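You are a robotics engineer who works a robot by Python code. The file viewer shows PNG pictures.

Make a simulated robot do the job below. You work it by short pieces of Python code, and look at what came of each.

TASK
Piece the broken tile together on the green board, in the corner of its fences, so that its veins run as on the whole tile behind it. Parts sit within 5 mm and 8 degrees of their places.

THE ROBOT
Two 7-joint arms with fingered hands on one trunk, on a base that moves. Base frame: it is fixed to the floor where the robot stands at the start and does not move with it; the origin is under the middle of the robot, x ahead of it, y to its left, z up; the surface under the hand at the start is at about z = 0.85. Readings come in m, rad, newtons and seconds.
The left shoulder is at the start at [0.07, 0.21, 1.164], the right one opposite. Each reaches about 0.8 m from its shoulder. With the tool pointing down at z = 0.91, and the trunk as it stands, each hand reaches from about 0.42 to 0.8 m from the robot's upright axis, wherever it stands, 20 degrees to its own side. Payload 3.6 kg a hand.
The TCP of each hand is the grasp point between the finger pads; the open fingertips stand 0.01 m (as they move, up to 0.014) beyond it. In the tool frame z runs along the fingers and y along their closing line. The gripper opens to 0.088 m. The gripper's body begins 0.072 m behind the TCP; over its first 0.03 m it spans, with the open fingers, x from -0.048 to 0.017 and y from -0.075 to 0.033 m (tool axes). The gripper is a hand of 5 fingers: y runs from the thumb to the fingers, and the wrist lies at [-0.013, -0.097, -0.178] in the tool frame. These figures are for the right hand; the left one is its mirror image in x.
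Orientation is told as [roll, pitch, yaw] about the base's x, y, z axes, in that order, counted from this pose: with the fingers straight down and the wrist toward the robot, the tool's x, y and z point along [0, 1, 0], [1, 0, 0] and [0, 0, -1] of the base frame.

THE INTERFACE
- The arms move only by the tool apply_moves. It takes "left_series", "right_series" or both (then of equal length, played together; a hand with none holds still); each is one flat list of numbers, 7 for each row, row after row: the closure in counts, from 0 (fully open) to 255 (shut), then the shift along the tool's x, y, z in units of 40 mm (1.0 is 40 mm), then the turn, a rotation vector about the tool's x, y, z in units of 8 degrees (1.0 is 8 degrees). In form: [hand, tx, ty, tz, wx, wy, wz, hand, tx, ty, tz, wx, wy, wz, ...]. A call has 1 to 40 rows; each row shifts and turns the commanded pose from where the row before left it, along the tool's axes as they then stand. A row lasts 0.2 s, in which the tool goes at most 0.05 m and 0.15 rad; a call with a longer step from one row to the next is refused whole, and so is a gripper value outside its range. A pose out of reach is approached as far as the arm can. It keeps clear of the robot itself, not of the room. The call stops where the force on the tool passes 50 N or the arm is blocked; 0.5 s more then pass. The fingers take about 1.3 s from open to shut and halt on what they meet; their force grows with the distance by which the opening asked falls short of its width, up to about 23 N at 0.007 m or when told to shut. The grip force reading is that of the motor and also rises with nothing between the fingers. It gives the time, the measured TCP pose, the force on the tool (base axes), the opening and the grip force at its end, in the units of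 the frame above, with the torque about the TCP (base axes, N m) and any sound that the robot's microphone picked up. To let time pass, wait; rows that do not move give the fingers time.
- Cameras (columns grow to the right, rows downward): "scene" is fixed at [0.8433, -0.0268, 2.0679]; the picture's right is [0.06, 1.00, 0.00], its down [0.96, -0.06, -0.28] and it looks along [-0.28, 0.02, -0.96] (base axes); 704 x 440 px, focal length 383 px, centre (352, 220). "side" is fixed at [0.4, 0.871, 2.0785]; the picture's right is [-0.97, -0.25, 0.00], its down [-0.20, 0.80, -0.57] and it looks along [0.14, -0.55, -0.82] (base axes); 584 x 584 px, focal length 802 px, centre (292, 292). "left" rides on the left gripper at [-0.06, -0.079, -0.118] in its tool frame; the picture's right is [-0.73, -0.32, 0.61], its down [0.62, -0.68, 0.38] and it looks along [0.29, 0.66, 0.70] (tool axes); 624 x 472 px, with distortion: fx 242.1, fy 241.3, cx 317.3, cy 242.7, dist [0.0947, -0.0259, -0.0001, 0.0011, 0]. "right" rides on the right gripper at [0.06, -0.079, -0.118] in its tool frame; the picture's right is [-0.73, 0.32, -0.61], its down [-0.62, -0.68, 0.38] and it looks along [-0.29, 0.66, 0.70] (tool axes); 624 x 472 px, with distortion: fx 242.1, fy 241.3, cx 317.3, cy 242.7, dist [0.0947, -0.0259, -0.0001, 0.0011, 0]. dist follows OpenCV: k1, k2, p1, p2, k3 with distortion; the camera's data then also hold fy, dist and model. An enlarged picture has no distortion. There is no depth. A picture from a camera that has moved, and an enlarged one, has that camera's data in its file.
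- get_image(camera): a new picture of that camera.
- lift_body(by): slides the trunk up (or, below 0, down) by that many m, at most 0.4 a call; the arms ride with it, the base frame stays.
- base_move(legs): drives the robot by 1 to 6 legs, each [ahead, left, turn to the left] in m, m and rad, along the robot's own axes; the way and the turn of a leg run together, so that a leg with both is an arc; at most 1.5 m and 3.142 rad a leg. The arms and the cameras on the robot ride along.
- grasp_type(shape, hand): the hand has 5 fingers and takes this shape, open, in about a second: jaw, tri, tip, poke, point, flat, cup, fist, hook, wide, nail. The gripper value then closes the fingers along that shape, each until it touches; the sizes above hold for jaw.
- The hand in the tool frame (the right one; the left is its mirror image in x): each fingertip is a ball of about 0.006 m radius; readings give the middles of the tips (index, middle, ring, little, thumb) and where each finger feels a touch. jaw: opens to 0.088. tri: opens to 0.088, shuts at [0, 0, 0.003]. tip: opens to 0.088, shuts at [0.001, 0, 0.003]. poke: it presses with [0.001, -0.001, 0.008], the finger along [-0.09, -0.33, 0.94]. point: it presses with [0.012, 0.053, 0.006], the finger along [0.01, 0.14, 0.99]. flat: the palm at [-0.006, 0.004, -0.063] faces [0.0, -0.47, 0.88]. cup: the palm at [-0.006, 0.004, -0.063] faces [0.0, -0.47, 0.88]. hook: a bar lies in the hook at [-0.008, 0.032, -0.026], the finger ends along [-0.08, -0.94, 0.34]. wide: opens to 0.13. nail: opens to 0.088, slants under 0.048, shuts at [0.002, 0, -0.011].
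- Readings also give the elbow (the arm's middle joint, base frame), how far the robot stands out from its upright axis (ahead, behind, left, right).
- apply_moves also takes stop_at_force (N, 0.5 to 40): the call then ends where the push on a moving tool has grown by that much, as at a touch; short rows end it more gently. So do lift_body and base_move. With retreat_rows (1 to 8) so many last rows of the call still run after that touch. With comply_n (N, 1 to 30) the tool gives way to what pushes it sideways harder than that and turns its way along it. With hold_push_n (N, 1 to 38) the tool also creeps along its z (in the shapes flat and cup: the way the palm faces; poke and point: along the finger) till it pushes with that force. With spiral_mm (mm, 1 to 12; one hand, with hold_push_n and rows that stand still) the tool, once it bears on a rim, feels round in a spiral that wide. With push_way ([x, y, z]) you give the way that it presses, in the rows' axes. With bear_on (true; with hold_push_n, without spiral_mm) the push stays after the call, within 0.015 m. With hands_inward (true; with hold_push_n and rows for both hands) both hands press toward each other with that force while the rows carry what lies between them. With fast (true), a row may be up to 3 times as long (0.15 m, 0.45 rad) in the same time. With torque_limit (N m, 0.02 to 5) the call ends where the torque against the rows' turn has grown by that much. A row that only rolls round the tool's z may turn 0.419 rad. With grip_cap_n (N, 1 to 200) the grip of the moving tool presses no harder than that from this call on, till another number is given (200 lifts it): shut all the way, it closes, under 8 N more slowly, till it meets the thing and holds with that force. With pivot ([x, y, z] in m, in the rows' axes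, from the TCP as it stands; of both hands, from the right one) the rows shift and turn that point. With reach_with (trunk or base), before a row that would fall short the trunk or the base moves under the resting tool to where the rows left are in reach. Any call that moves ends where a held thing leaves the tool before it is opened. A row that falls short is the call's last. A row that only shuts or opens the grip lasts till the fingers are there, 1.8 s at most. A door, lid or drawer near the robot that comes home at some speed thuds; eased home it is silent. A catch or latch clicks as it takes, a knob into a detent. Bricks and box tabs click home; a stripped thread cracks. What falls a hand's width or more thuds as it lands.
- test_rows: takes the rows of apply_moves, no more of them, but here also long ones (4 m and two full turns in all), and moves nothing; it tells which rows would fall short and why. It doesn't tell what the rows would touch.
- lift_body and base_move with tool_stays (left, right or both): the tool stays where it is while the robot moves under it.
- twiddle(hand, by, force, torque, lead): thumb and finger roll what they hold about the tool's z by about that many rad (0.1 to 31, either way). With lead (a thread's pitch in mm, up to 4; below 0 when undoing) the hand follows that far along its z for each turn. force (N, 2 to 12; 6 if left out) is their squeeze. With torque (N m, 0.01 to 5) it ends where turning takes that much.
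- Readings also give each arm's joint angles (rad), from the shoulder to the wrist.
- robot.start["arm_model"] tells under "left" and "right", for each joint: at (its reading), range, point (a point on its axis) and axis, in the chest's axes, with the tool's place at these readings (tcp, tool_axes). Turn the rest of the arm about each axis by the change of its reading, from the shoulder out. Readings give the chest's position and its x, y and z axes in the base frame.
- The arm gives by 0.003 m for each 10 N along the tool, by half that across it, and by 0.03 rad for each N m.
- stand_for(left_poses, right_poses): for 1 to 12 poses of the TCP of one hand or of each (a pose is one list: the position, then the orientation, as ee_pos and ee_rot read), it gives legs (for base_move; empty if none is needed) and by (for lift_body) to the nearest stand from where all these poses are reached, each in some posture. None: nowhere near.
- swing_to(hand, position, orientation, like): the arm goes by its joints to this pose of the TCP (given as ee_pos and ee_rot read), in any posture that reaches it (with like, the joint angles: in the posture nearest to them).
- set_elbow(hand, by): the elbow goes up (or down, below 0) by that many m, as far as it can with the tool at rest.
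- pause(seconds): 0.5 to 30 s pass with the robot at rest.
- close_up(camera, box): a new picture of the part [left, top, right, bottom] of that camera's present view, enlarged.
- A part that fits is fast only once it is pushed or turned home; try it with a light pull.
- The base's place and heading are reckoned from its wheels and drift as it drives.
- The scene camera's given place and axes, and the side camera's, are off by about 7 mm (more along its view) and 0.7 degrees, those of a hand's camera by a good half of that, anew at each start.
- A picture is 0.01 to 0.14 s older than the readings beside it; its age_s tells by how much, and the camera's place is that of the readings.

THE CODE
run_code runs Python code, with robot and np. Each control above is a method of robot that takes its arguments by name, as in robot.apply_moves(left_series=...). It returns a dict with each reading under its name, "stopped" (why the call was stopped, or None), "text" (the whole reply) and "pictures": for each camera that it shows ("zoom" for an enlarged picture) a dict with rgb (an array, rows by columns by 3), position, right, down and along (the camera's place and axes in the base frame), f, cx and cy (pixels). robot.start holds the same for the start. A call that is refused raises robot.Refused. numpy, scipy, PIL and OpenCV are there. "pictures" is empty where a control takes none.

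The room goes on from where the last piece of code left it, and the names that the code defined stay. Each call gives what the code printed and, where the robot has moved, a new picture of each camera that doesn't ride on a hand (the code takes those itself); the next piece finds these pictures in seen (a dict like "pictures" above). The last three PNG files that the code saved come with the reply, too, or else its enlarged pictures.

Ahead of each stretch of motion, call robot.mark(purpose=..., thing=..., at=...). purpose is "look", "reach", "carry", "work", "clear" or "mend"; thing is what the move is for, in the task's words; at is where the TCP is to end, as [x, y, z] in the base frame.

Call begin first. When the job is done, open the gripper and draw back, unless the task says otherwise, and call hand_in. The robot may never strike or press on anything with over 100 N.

Request:
begin()

```text
The code runs in /workdir/runs/start0.
time_s: 0.0
left_ee_pos: [0.5032, 0.266, 1.1741]
left_ee_rot: [0.0, 0.0, 0.002]
left_ft_force: [-0.2, 0.1, -0.5]
left_ft_torque: [0.05, 0.01, 0.0]
left_finger_gap: 0.088
left_gripper_force: 0.0
left_shape: jaw
left_fingertips: [[-0.0044, 0.0493, 0.0018], [0.009, 0.0496, 0.0028], [0.0233, 0.0503, -0.0001], [0.0353, 0.0479, -0.0162], [0.0003, -0.05, 0.0004]]
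left_joint angles: [-0.314, 2.26, 0.597, 1.93, 1.796, -1.011, 0.798]
left_elbow: [0.1557, 0.4366, 1.3541]
right_ee_pos: [0.5675, -0.1519, 1.0498]
right_ee_rot: [0.002, 0.001, 0.001]
right_ft_force: [-0.2, 1.4, -0.5]
right_ft_torque: [0.01, 0.02, 0.01]
right_finger_gap: 0.0876
right_gripper_force: 0.1
right_shape: jaw
right_fingertips: [[0.0052, 0.0495, 0.0017], [-0.0095, 0.0503, 0.0027], [-0.023, 0.0495, -0.0003], [-0.0362, 0.0483, -0.0154], [0.0, -0.0502, 0.0008]]
right_joint angles: [1.635, 0.782, -1.445, 1.859, -2.047, 1.414, -2.054]
right_elbow: [0.3065, -0.4063, 1.1833]
trunk travel left (down, up): [-0.7, 0.24]
robot x, y, heading: [-0.0037, -0.0003, 0.001]
stands out: [0.631, 0.267, 0.516, 0.472]
chest position: [0.0026, 0.0002, 1.163]
chest axes: [[1.0, 0.0, -0.0027], [0.0, 1.0, -0.0003], [0.0027, 0.0003, 1.0]]
at 0 s; pictures: scene, side
```

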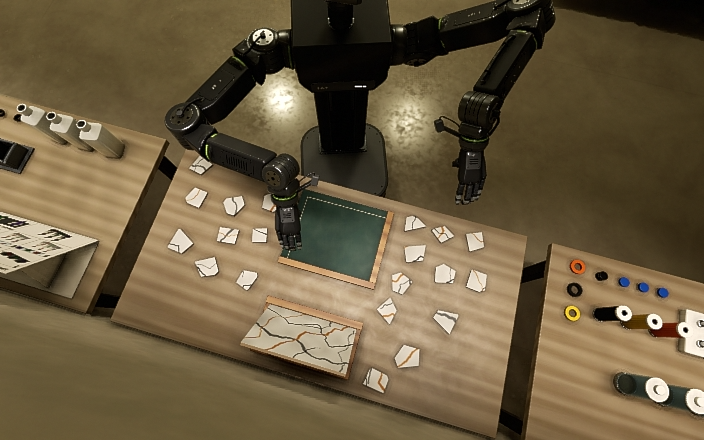

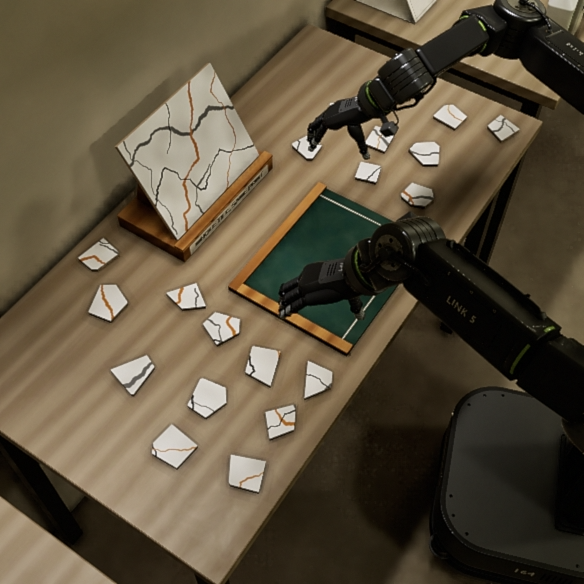

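```python
import numpy as np, cv2, os
from PIL import Image
print(robot.start.keys())
print(robot.start['arm_model'])
for k,v in robot.start['pictures'].items():
    print(k,{a:(b if a!='rgb' else b.shape) for a,b in v.items()})
r=robot.close_up(camera='side',box=[100,50,300,270])
z=r['pictures']['zoom']
print({a:(b if a!='rgb' else b.shape) for a,b in z.items()})
print(r['text'])
```

```text
dict_keys(['stopped', 'text', 'time_s', 'left_ee_pos', 'left_ee_rot', 'left_ft_force', 'left_ft_torque', 'left_finger_gap', 'left_gripper_force', 'left_shape', 'left_fingertips', 'left_joint angles', 'left_elbow', 'right_ee_pos', 'right_ee_rot', 'right_ft_force', 'right_ft_torque', 'right_finger_gap', 'right_gripper_force', 'right_shape', 'right_fingertips', 'right_joint angles', 'right_elbow', 'trunk travel left (down, up)', 'robot x, y, heading', 'stands out', 'chest position', 'chest axes', 'pictures', 'arm_model'])
{'left': {'at': [-0.31398, 2.26072, 0.59638, 1.92981, 1.79594, -1.01124, 0.79727], 'range': [[-1.15192, 2.96706], [-0.40143, 2.56563], [-2.56563, 2.56563], [0.03491, 2.51327], [-2.86234, 2.86234], [-1.41372, 1.41372], [-3.00197, 3.00197]], 'point': [[0.0669, 0.142, 0.0004], [0.0669, 0.21, 0.0004], [0.0848, 0.2809, 0.0562], [0.1535, 0.4361, 0.1909], [0.2421, 0.397, 0.2031], [0.3992, 0.2771, 0.1904], [0.4325, 0.2772, 0.1466]], 'axis': [[0.0, -1.0, -0.0003], [0.952, 0.0001, -0.3063], [-0.1949, -0.7712, -0.6061], [0.3391, 0.5268, -0.7794], [-0.7932, 0.6056, 0.0642], [-0.5687, -0.699, -0.4336], [-0.6055, -0.001, 0.7958]], 'slides': [False, False, False, False, False, False, False], 'tcp': [0.4969, 0.2647, 0.013], 'tool_axes': [[-0.001, 1.0, 0.0005], [1.0, 0.001, 0.0046], [0.0046, 0.0005, -1.0]]}, 'right': {'at': [1.63625, 0.78208, -1.44478, 1.85825, -2.04762, 1.41284, -2.05338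], 'range': [[-1.15192, 2.96706], [-0.40143, 2.56563], [-2.56563, 2.56563], [0.03491, 2.51327], [-2.86234, 2.86234], [-1.41372, 1.41372], [-3.00197, 3.00197]], 'point': [[0.0669, -0.1427, 0.0003], [0.0669, -0.2106, 0.0003], [0.132, -0.2755, 0.0047], [0.3041, -0.4063, 0.0201], [0.3724, -0.3387, 0.037], [0.4635, -0.1655, 0.0672], [0.4968, -0.1655, 0.0235]], 'axis': [[0.0, -1.0, -0.0003], [0.068, 0.0003, -0.9977], [0.7078, -0.7048, 0.0481], [-0.1559, -0.0895, 0.9837], [0.46, 0.8747, 0.1525], [-0.7051, 0.4643, -0.5361], [0.6053, 0.0002, -0.796]], 'slides': [False, False, False, False, False, False, False], 'tcp': [0.5612, -0.1528, -0.1102], 'tool_axes': [[0.0, 1.0, 0.0003], [1.0, 0.0, 0.0044], [0.0044, 0.0003, -1.0]]}}
scene {'position': array([ 0.8433, -0.0268,  2.0679]), 'right': array([0.0592, 0.9982, 0.    ]), 'down': array([ 0.9584, -0.0568, -0.2798]), 'along': array([-0.2793,  0.0166, -0.9601]), 'f': 382.9, 'cx': 352.0, 'cy': 220.0, 'age_s': 0.07, 'rgb': (440, 704, 3)}
right {'position': array([ 0.488 , -0.091 ,  1.1689]), 'right': array([ 0.3233, -0.7264,  0.6065]), 'down': array([-0.6813, -0.6234, -0.3836]), 'along': array([ 0.6567, -0.2892, -0.6965]), 'f': 242.1, 'cx': 317.3, 'cy': 242.7, 'fy': 241.3, 'dist': array([ 0.0947, -0.0259, -0.0001,  0.0011,  0.    ]), 'model': 'radial', 'age_s': 0.03, 'rgb': (472, 624, 3)}
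left {'position': array([0.4246, 0.2073, 1.292 ]), 'right': array([-0.3239, -0.7256, -0.6072]), 'down': array([-0.6817,  0.624 , -0.3821]), 'along': array([ 0.6561,  0.2902, -0.6966]), 'f': 242.1, 'cx': 317.3, 'cy': 242.7, 'fy': 241.3, 'dist': array([ 0.0947, -0.0259, -0.0001,  0.0011,  0.    ]), 'model': 'radial', 'age_s': 0.023, 'rgb': (472, 624, 3)}
side {'position': array([0.4   , 0.871 , 2.0785]), 'right': array([-0.9692, -0.2461,  0.    ]), 'down': array([-0.2023,  0.7966, -0.5697]), 'along': array([ 0.1402, -0.5522, -0.8218]), 'f': 802.3, 'cx': 292.0, 'cy': 292.0, 'age_s': 0.067, 'rgb': (584, 584, 3)}
{'position': array([0.4   , 0.871 , 2.0785]), 'right': array([-0.9692, -0.2461,  0.    ]), 'down': array([-0.2023,  0.7966, -0.5697]), 'along': array([ 0.1402, -0.5522, -0.8218]), 'f': 2129.6, 'cx': 536.2, 'cy': 642.4, 'age_s': 0.067, 'rgb': (584, 584, 3)}
2.65 times; it has an f, cx and cy of its own
at 0 s; pictures: 002_zoom.png
```

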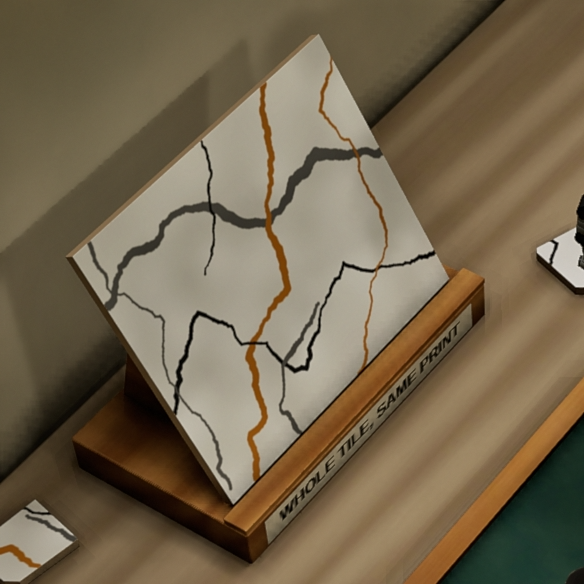

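```python
def save(n,a): Image.fromarray(a).save(n)
def proj(c,P):
    P=np.asarray(P,float); d=P-c['position']
    x=d@c['right']; y=d@c['down']; z=d@c['along']
    x=x/z; y=y/z
    if 'dist' in c:
        k1,k2,p1,p2,k3=c['dist']; r2=x*x+y*y
        f=1+k1*r2+k2*r2*r2+k3*r2**3
        x,y=x*f+2*p1*x*y+p2*(r2+2*x*x), y*f+p1*(r2+2*y*y)+2*p2*x*y
    return np.stack([c['f']*x+c['cx'],c.get('fy',c['f'])*y+c['cy']],-1)
def ray(c,uv):
    uv=np.asarray(uv,float)
    x=(uv[...,0]-c['cx'])/c['f']; y=(uv[...,1]-c['cy'])/c.get('fy',c['f'])
    if 'dist' in c:
        K=np.eye(3)
        p=cv2.undistortPoints(np.stack([x,y],-1).reshape(-1,1,2),K,np.array(c['dist'])).reshape(x.shape+(2,))
        x,y=p[...,0],p[...,1]
    return x[...,None]*c['right']+y[...,None]*c['down']+c['along']
def onz(c,uv,z):
    d=ray(c,uv); t=(z-c['position'][2])/d[...,2]
    return c['position']+t[...,None]*d
S0=robot.start['pictures']
save('l.png',S0['left']['rgb']); save('r.png',S0['right']['rgb'])
Z={}
Z['scene_all']=robot.close_up(camera='scene',box=[150,130,520,410])['pictures']['zoom']
save('a.png',Z['scene_all']['rgb'])
```

```text
at 0 s; pictures: l.png, r.png, a.png
```

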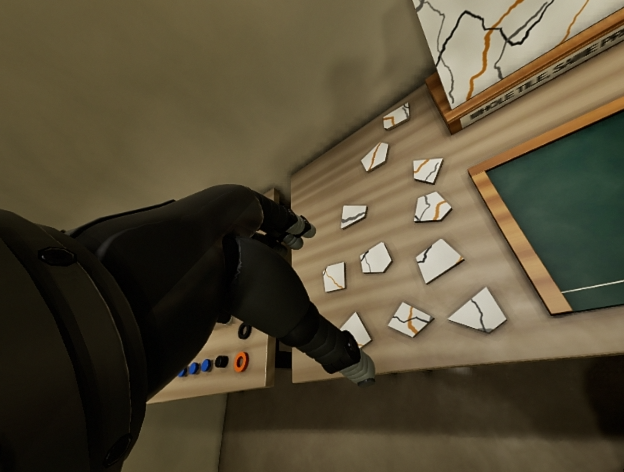

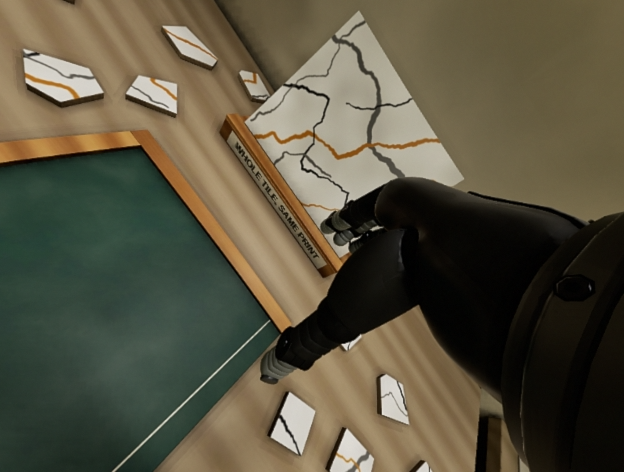

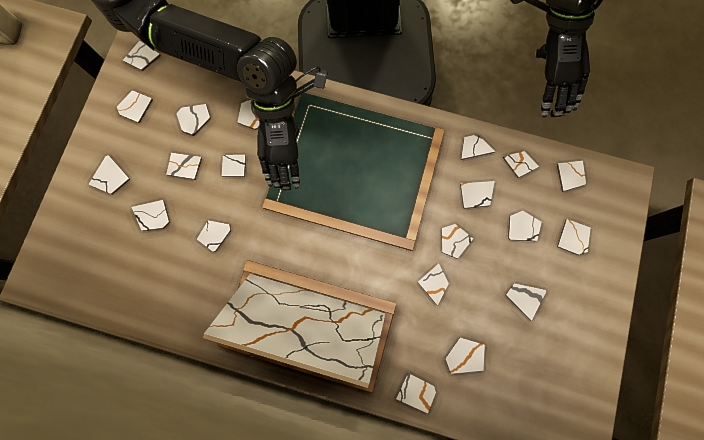

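```python
T={'scene':[],'side':[]}
for y0 in range(130,410,60):
    for x0 in range(150,520,100):
        T['scene'].append(robot.close_up(camera='scene',box=[x0,y0,x0+117,y0+73])['pictures']['zoom'])
for y0 in range(50,500,85):
    for x0 in range(60,530,85):
        T['side'].append(robot.close_up(camera='side',box=[x0,y0,x0+97,y0+97])['pictures']['zoom'])
print(len(T['scene']),len(T['side']),T['scene'][0]['f'],T['side'][0]['f'])
def warp(cams,P):
    out=np.zeros(P.shape[:-1]+(3,),np.float32); best=np.zeros(P.shape[:-1])
    for c in cams:
        uv=proj(c,P).astype(np.float32); h,w=c['rgb'].shape[:2]
        m=np.minimum(np.minimum(uv[...,0],w-1-uv[...,0]),np.minimum(uv[...,1],h-1-uv[...,1]))
        m[((P-c['position'])@c['along'])<=0]=-1
        sel=m>best
        if not sel.any(): continue
        im=cv2.remap(c['rgb'],uv[...,0]-0.5,uv[...,1]-0.5,cv2.INTER_CUBIC)
        out[sel]=im[sel]; best[sel]=m[sel]
    return out.astype(np.uint8)
def grid(x0,x1,y0,y1,res,z):
    # top view: up = +x, left = +y
    xs=np.arange(x1,x0,-res); ys=np.arange(y1,y0,-res)
    X,Y=np.meshgrid(xs,ys,indexing='ij')
    return np.stack([X,Y,np.full_like(X,z)],-1)
G=grid(0.25,1.05,-0.65,0.55,0.0008,0.858)
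save('o_scene.png',warp(T['scene'],G)); save('o_side.png',warp(T['side'],G))
```

```text
Traceback (most recent call last):
  File "code3", line 5, in <module>
    T['scene'].append(robot.close_up(camera='scene',box=[x0,y0,x0+117,y0+73])['pictures']['zoom'])
                      ~~~~~~~~~~~~~~^^^^^^^^^^^^^^^^^^^^^^^^^^^^^^^^^^^^^^^^^
Refused: 443 is not a number from 0 to 440
at 0 s; pictures: 017_zoom.png, 018_zoom.png, 019_zoom.png
```

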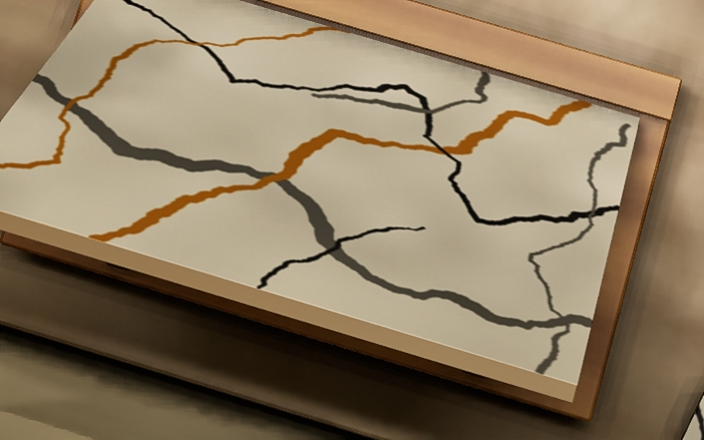

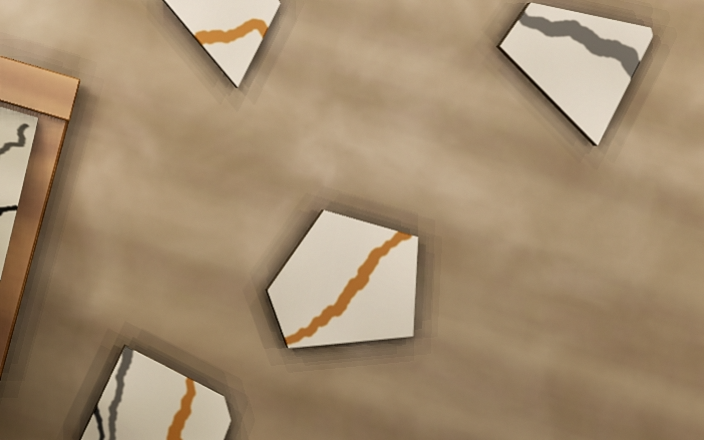

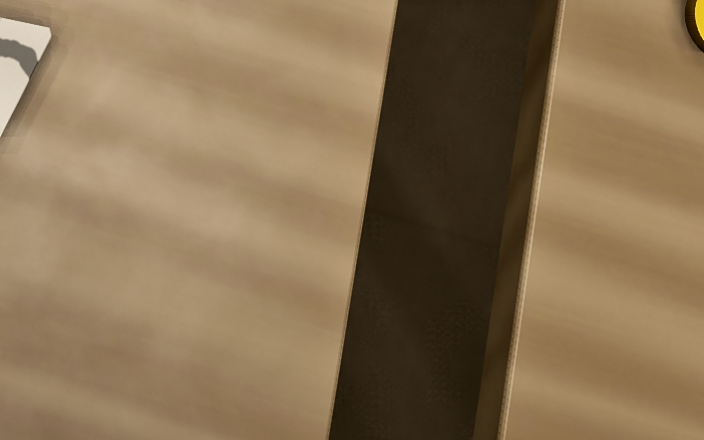

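```python
for x0 in range(150,520,100):
    T['scene'].append(robot.close_up(camera='scene',box=[x0,366,x0+117,439])['pictures']['zoom'])
for y0 in range(50,480,85):
    for x0 in range(60,487,85):
        T['side'].append(robot.close_up(camera='side',box=[x0,y0,x0+97,y0+97])['pictures']['zoom'])
print(len(T['scene']),len(T['side']),T['scene'][0]['f'],T['side'][0]['f'])
def warp(cams,P):
    out=np.zeros(P.shape[:-1]+(3,),np.float32); best=np.zeros(P.shape[:-1])
    for c in cams:
        uv=proj(c,P).astype(np.float32); h,w=c['rgb'].shape[:2]
        m=np.minimum(np.minimum(uv[...,0],w-1-uv[...,0]),np.minimum(uv[...,1],h-1-uv[...,1]))
        m[((P-c['position'])@c['along'])<=0]=-1
        sel=m>best
        if not sel.any(): continue
        im=cv2.remap(c['rgb'],uv[...,0]-0.5,uv[...,1]-0.5,cv2.INTER_CUBIC)
        out[sel]=im[sel]; best[sel]=m[sel]
    return out.astype(np.uint8)
def grid(x0,x1,y0,y1,res,z):
    # top view: up = +x, left = +y
    xs=np.arange(x1,x0,-res); ys=np.arange(y1,y0,-res)
    X,Y=np.meshgrid(xs,ys,indexing='ij')
    return np.stack([X,Y,np.full_like(X,z)],-1)
G=grid(0.25,1.05,-0.65,0.55,0.0008,0.858)
save('o_scene.png',warp(T['scene'],G)); save('o_side.png',warp(T['side'],G))
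```

```text
20 36 2304.2 4830.1
at 0 s; pictures: o_scene.png, o_side.png
```

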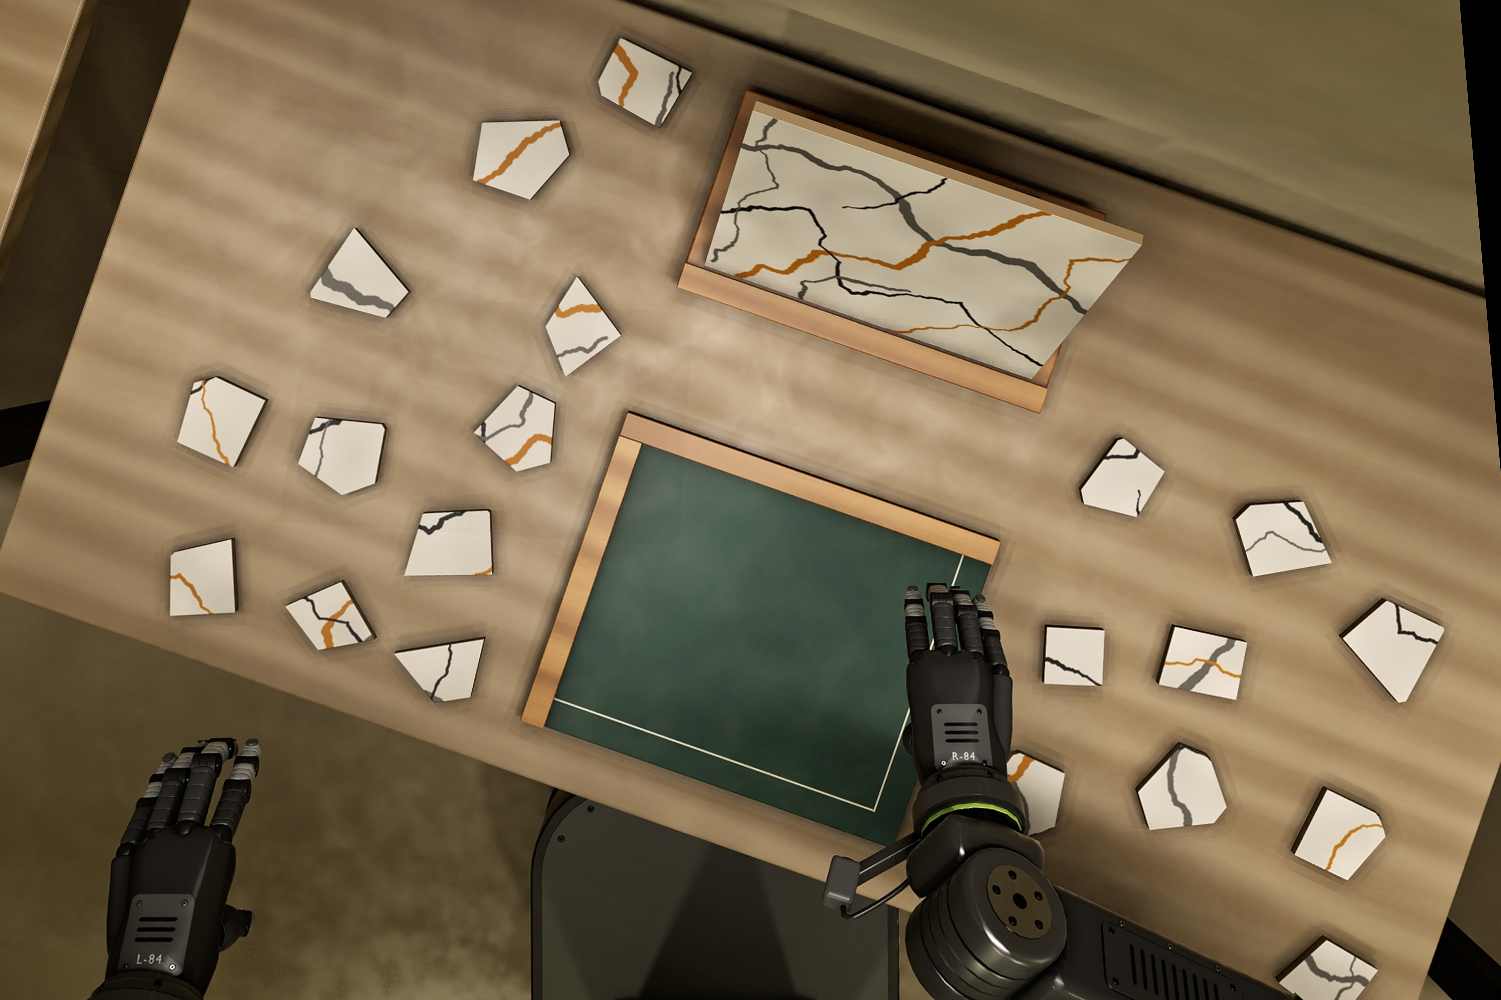

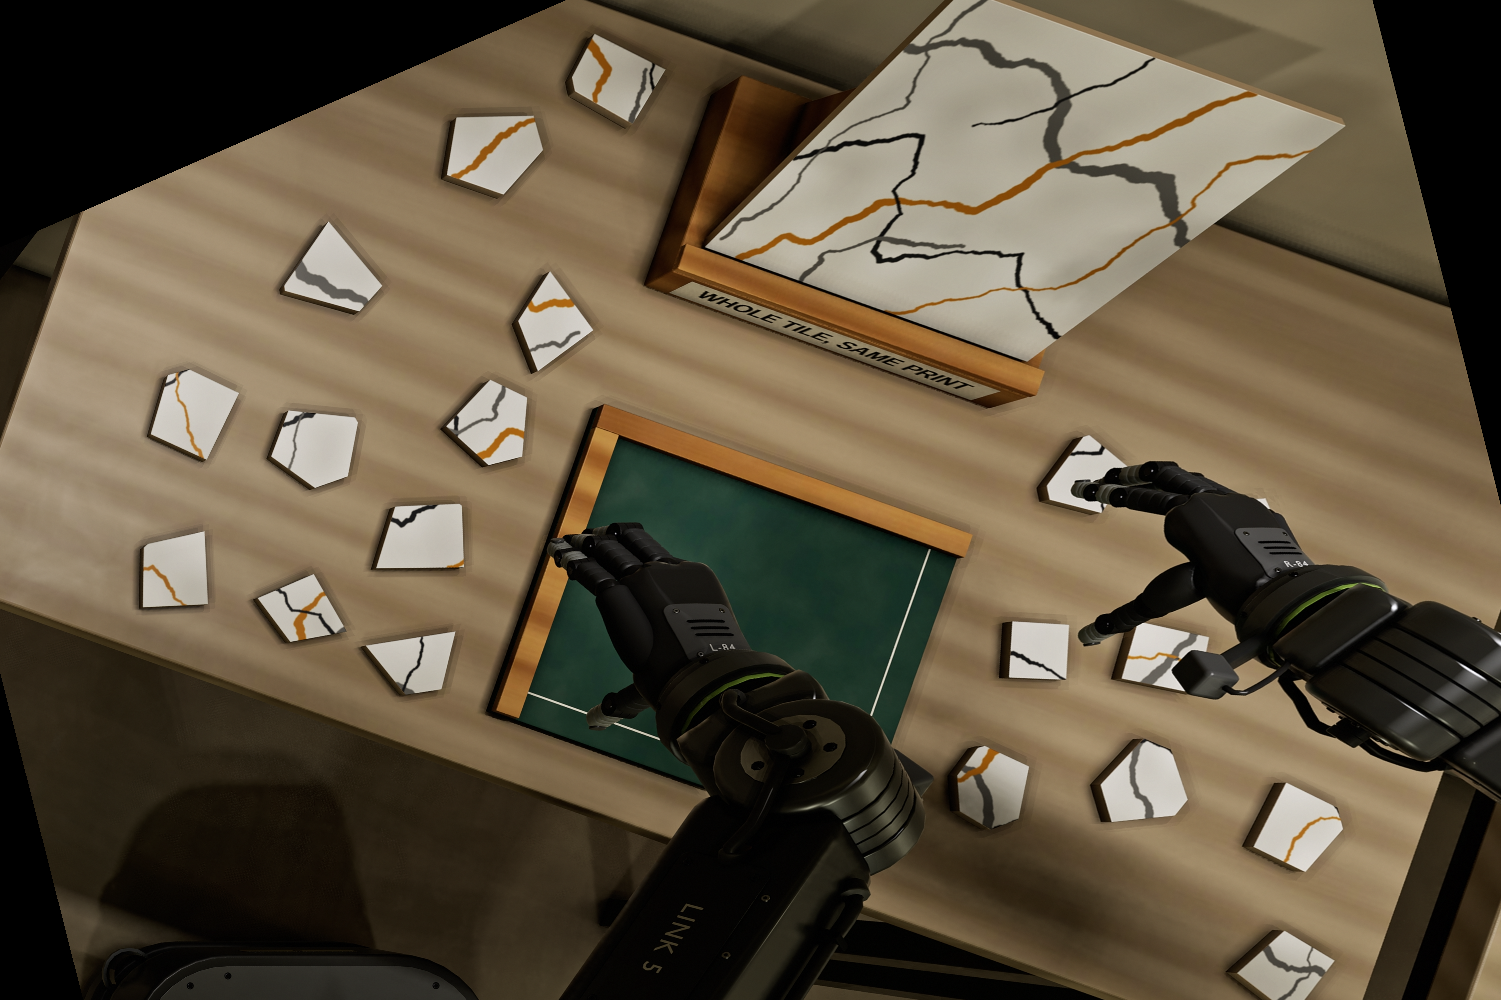

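```python
pix={0:(645,82),1:(522,158),2:(360,280),3:(582,326),4:(222,420),5:(342,455),6:(520,428),7:(452,543),8:(203,580),9:(330,616),10:(445,668),
11:(1122,478),12:(1280,538),13:(1395,648),14:(1074,655),15:(1203,662),16:(1025,793),17:(1183,790),18:(1338,832),19:(1330,980)}
C0={k:np.array([1.05-v[1]*0.0008,0.55-v[0]*0.0008]) for k,v in pix.items()}
def crop(cams,c,z,half=0.056,res=0.0002):
    return warp(cams,grid(c[0]-half,c[0]+half-1e-9,c[1]-half,c[1]+half-1e-9,res,z))
def sheet(ims,n=5,sz=300,labels=None):
    rows=[]
    ims=[cv2.resize(i,(sz,sz),interpolation=cv2.INTER_AREA) for i in ims]
    for k,i in enumerate(ims): cv2.putText(i,str(k if labels is None else labels[k]),(4,20),0,0.7,(255,0,0),2)
    while len(ims)%n: ims.append(np.zeros_like(ims[0]))
    return np.vstack([np.hstack(ims[i:i+n]) for i in range(0,len(ims),n)])
CS={k:crop(T['scene'],C0[k],0.858) for k in C0}
offs=np.array([0.005,0.025])
CD={k:crop(T['side'],C0[k]+offs,0.858) for k in C0}
save('s1.png',sheet([CS[k] for k in range(20)])); save('s2.png',sheet([CD[k] for k in range(20)]))
```

```text
at 0 s; pictures: s1.png, s2.png
```

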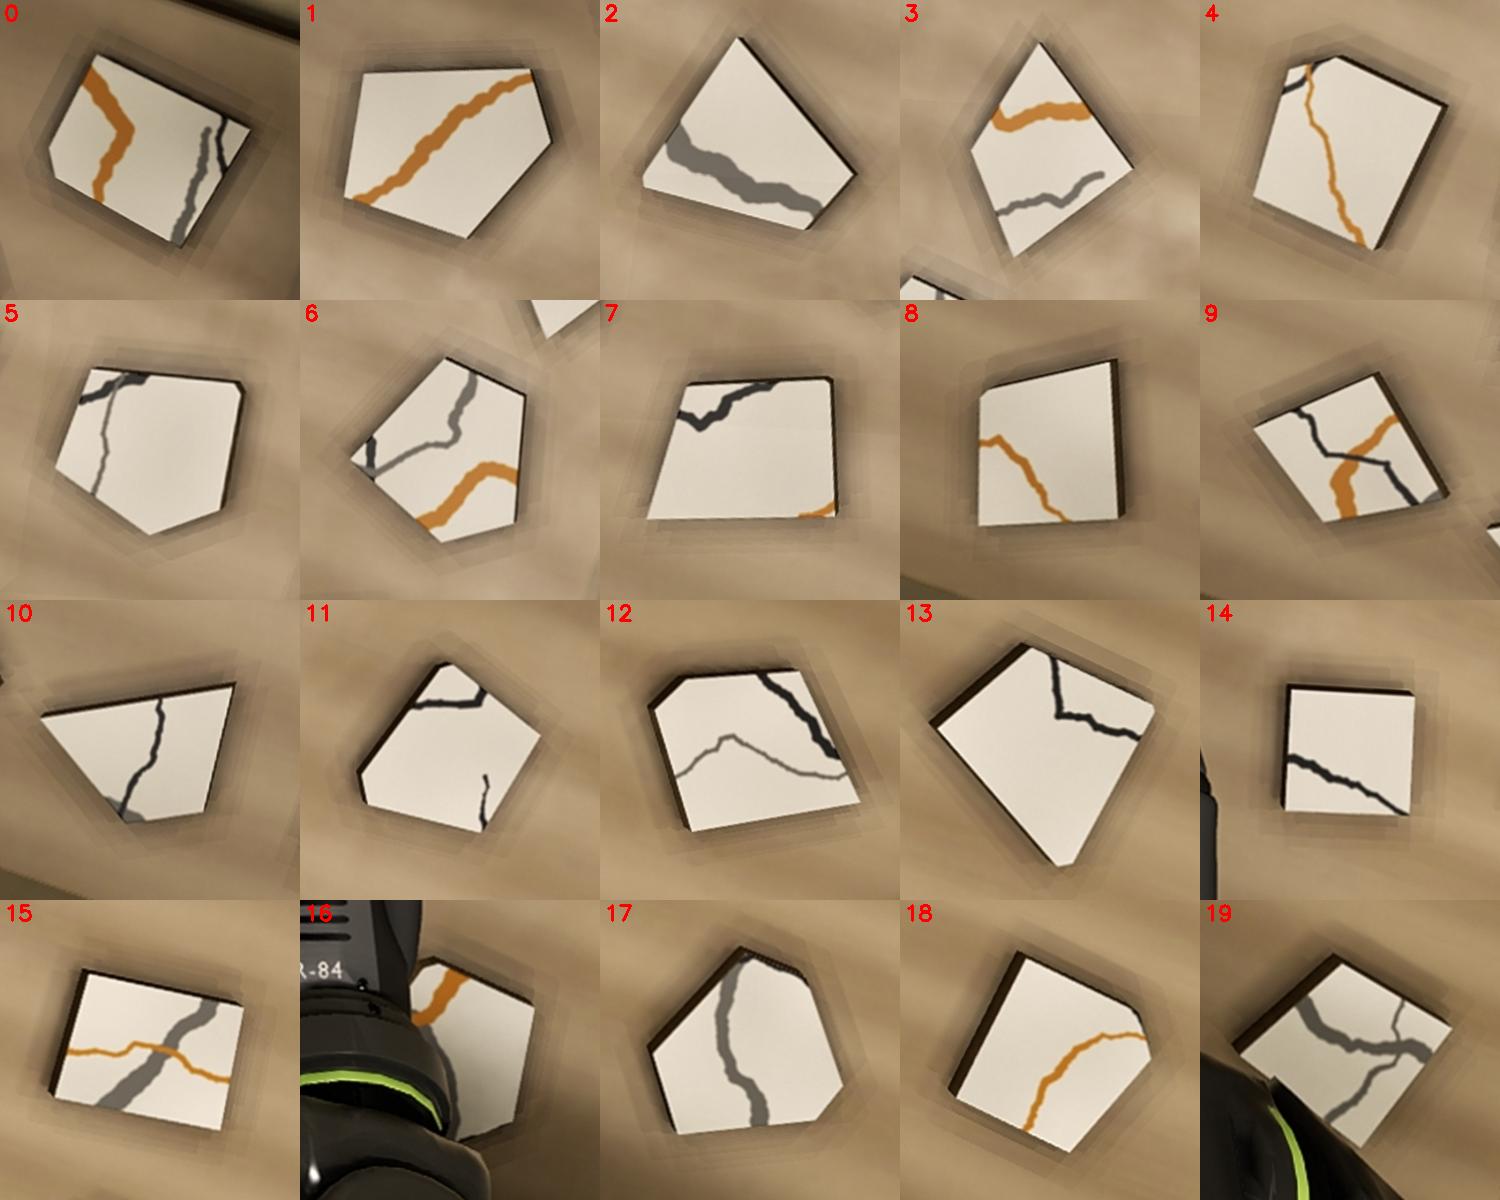

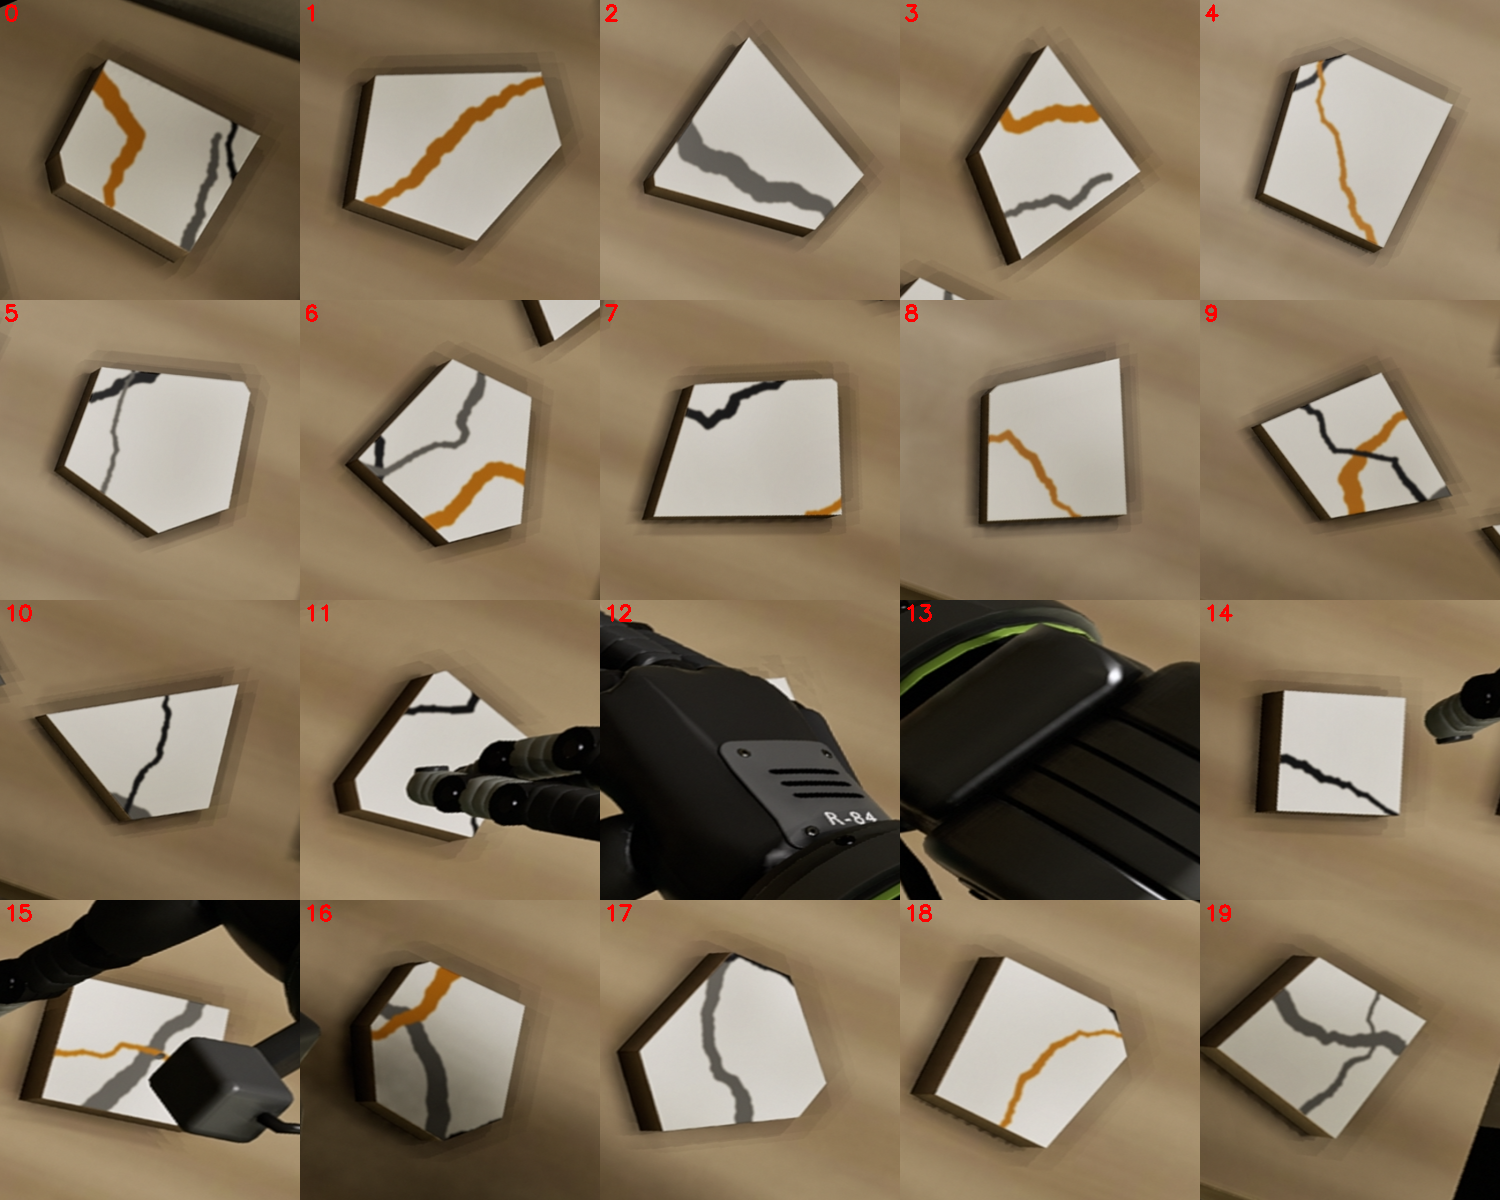

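```python
V0={0:[(97,54),(250,130),(180,246),(54,177),(49,148)],
1:[(64,73),(229,69),(251,142),(167,238),(44,196)],
2:[(137,38),(254,174),(205,230),(44,186),(43,177)],
3:[(138,43),(233,169),(114,257),(71,151)],
4:[(89,68),(136,57),(241,106),(173,250),(53,196)],
5:[(92,69),(235,83),(241,94),(220,209),(149,235),(55,168)],
6:[(145,60),(224,96),(214,222),(141,242),(51,159)],
7:[(89,86),(226,79),(230,83),(235,217),(47,219)],
8:[(88,90),(210,62),(217,218),(79,226),(80,97)],
9:[(54,129),(173,77),(244,198),(125,222)],
10:[(42,118),(233,87),(203,211),(126,223)],
11:[(141,67),(154,64),(241,135),(181,232),(67,203),(62,173)],
12:[(86,80),(199,71),(260,202),(93,231),(55,110)],
13:[(131,47),(253,105),(255,113),(173,263),(158,267),(37,128)],
14:[(91,89),(214,96),(209,215),(86,210)],
15:[(89,75),(243,107),(220,230),(55,196)],
16:[(131,61),(225,105),(202,218),(143,239),(75,200),(70,120),(109,67)],
17:[(143,55),(205,81),(243,185),(215,220),(79,234),(53,153)],
18:[(126,59),(236,112),(251,158),(170,252),(56,196)],
19:[(119,57),(226,122),(136,239),(20,148)]}
sc=0.112/300
from scipy.ndimage import map_coordinates, gaussian_filter1d
def sample(cams,P):
    sh=P.shape[:-1]; P=P.reshape(-1,3)
    out=np.full((len(P),3),np.nan); best=np.zeros(len(P))
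    for c in cams:
        uv=proj(c,P); h,w=c['rgb'].shape[:2]
        m=np.minimum(np.minimum(uv[:,0],w-1-uv[:,0]),np.minimum(uv[:,1],h-1-uv[:,1]))
        m[((P-c['position'])@c['along'])<=0]=-1
        sel=m>best
        if not sel.any(): continue
        for ch in range(3):
            out[sel,ch]=map_coordinates(c['rgb'][...,ch].astype(np.float32),[uv[sel,1]-0.5,uv[sel,0]-0.5],order=1,mode='nearest')
        best[sel]=m[sel]
    return out.reshape(sh+(3,))
def area(p): return 0.5*np.sum(p[:,0]*np.roll(p[:,1],-1)-p[:,1]*np.roll(p[:,0],-1))
def centroid(p):
    q=np.roll(p,-1,0); cr=p[:,0]*q[:,1]-p[:,1]*q[:,0]
    return ((p+q)*cr[:,None]).sum(0)/(3*cr.sum())
def edge_pts(cams,poly,z,rng=0.002,step=0.001,minc=35):
    # returns list per edge of Nx2 points of bright->dark transition going outward
    s=np.sign(area(poly)); res=[]
    ts=np.arange(-rng-0.0012,rng+0.0012,0.0001)
    for i in range(len(poly)):
        a,b=poly[i],poly[(i+1)%len(poly)]; L=np.linalg.norm(b-a); d=(b-a)/L; n=s*np.array([d[1],-d[0]])
        ls=np.arange(0.0015,L-0.0015,step)
        if len(ls)<1: res.append(np.zeros((0,2))); continue
        Q=a+ls[:,None,None]*d+ts[None,:,None]*n
        I=sample(cams,np.concatenate([Q,np.full(Q.shape[:2]+(1,),z)],-1))
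        B=gaussian_filter1d(I[...,2],1.5,axis=1); g=np.gradient(B,axis=1); pts=[]
        for j in range(len(ls)):
            if np.isnan(B[j]).any(): continue
            k=12+np.argmin(g[j,12:-12])
            ins=I[j,k-11:k-7].mean(0); out=I[j,k+7:k+11].mean(0)
            if ins[2]-out[2]<minc or ins[2]<0.72*ins[0] or ins[2]<95: continue
            w=np.clip(-g[j,k-5:k+6]-0.3*(-g[j,k]),0,None); t=(w*ts[k-5:k+6]).sum()/w.sum()
            pts.append(a+ls[j]*d+t*n)
        res.append(np.array(pts).reshape(-1,2))
    return res
def fit_poly(cams,poly,z,rngs=(0.002,0.001)):
    for rng in rngs:
        E=edge_pts(cams,poly,z,rng); lines=[]; ok=[]
        for i,p in enumerate(E):
            a,b=poly[i],poly[(i+1)%len(poly)]; L=np.linalg.norm(b-a); d=(b-a)/L; n=np.array([d[1],-d[0]])
            if len(p)<2: lines.append((n,n@a)); ok.append(False); continue
            l=(p-a)@d; t=(p-a)@n; w=np.ones(len(l)); m=np.median(t); k=0
            if len(p)>=7 and np.ptp(l)>0.3*L:
                for it in range(8):
                    k,m=np.polyfit(l,t,1,w=np.sqrt(w)); r=t-k*l-m; w=1/(1+(r/0.00012)**2)
                ok.append(True)
            else: ok.append(False)
            dd=d+k*n; dd/=np.linalg.norm(dd); nn=np.array([dd[1],-dd[0]]); lines.append((nn,nn@(a+m*n)))
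        poly=np.array([np.linalg.solve(np.array([lines[i-1][0],lines[i][0]]),[lines[i-1][1],lines[i][1]]) for i in range(len(poly))])
    return poly,[ok[i-1] and ok[i] for i in range(len(poly))]
PS={};PD={};OKS={};OKD={}
for k in range(20):
    v=np.array(V0[k],float); c=C0[k]+(offs if k in(16,19) else 0)
    p=np.stack([c[0]+0.056-v[:,1]*sc,c[1]+0.056-v[:,0]*sc],-1)
    if k in(16,19): PD[k],OKD[k]=fit_poly(T['side'],p,0.858)
    else: PS[k],OKS[k]=fit_poly(T['scene'],p,0.858)
# side, from scene outlines
sh={0:(10,5),1:(11,3),2:(11,0),3:(9,3),4:(11,-2),5:(9,-2),6:(7,1),7:(6,-1),8:(9,-3),9:(8,-3),10:(6,-2),14:(-9,1),17:(-16,-2),18:(-23,-3)}
for k,s_ in sh.items():
    p=PS[k]+offs-np.array([s_[1],s_[0]])*sc
    PD[k],OKD[k]=fit_poly(T['side'],p,0.858,(0.002,0.0015,0.001))
def drawp(im,p,c,half=0.056,res=0.0002,col=(255,0,0)):
    im=im.copy(); q=np.stack([(c[1]+half-p[:,1])/res,(c[0]+half-p[:,0])/res],-1)
    cv2.polylines(im,[np.round(q*16).astype(np.int32)],True,col,1,cv2.LINE_AA,4); return im
save('s1.png',sheet([drawp(CS[k],PS[k],C0[k]) if k in PS else CS[k] for k in range(20)],sz=380))
save('s2.png',sheet([drawp(CD[k],PD[k],C0[k]+offs) if k in PD else CD[k] for k in range(20)],sz=380))
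for k in range(20): print(k, round(abs(area(PS[k]))*1e6) if k in PS else None, round(abs(area(PD[k]))*1e6) if k in PD else None, OKS.get(k),OKD.get(k))
```

```text
0 3045 3030 [True, True, True, True, True] [True, True, True, True, True]
1 3622 3608 [True, True, True, True, True] [True, True, True, True, True]
2 2964 2944 [True, True, True, False, False] [True, True, True, False, False]
3 2459 2445 [True, True, True, True] [True, True, True, True]
4 3157 3153 [True, True, True, True, True] [True, True, True, True, True]
5 3082 3072 [True, False, False, True, True, True] [True, False, False, True, True, True]
6 2844 2824 [True, True, True, True, True] [True, True, True, True, True]
7 3114 3088 [True, False, False, True, True] [True, False, False, True, True]
8 2741 2729 [False, True, True, True, False] [False, True, True, True, False]
9 2202 2190 [True, True, True, True] [True, True, True, True]
10 2253 2232 [True, True, True, True] [True, True, True, True]
11 2483 None [False, False, True, True, True, True] None
12 3227 None [True, True, True, True, True] None
13 3556 None [True, False, False, False, False, True] None
14 2085 2035 [True, True, True, True] [True, True, True, True]
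15 2902 None [True, True, True, True] None
16 None 2734 None [False, True, False, False, False, False, False]
17 3228 3134 [True, True, True, True, True, True] [True, True, True, True, True, True]
18 3084 2978 [True, True, True, True, True] [True, True, True, True, True]
19 None 2691 None [True, True, True, True]
at 0 s; pictures: s1.png, s2.png
```

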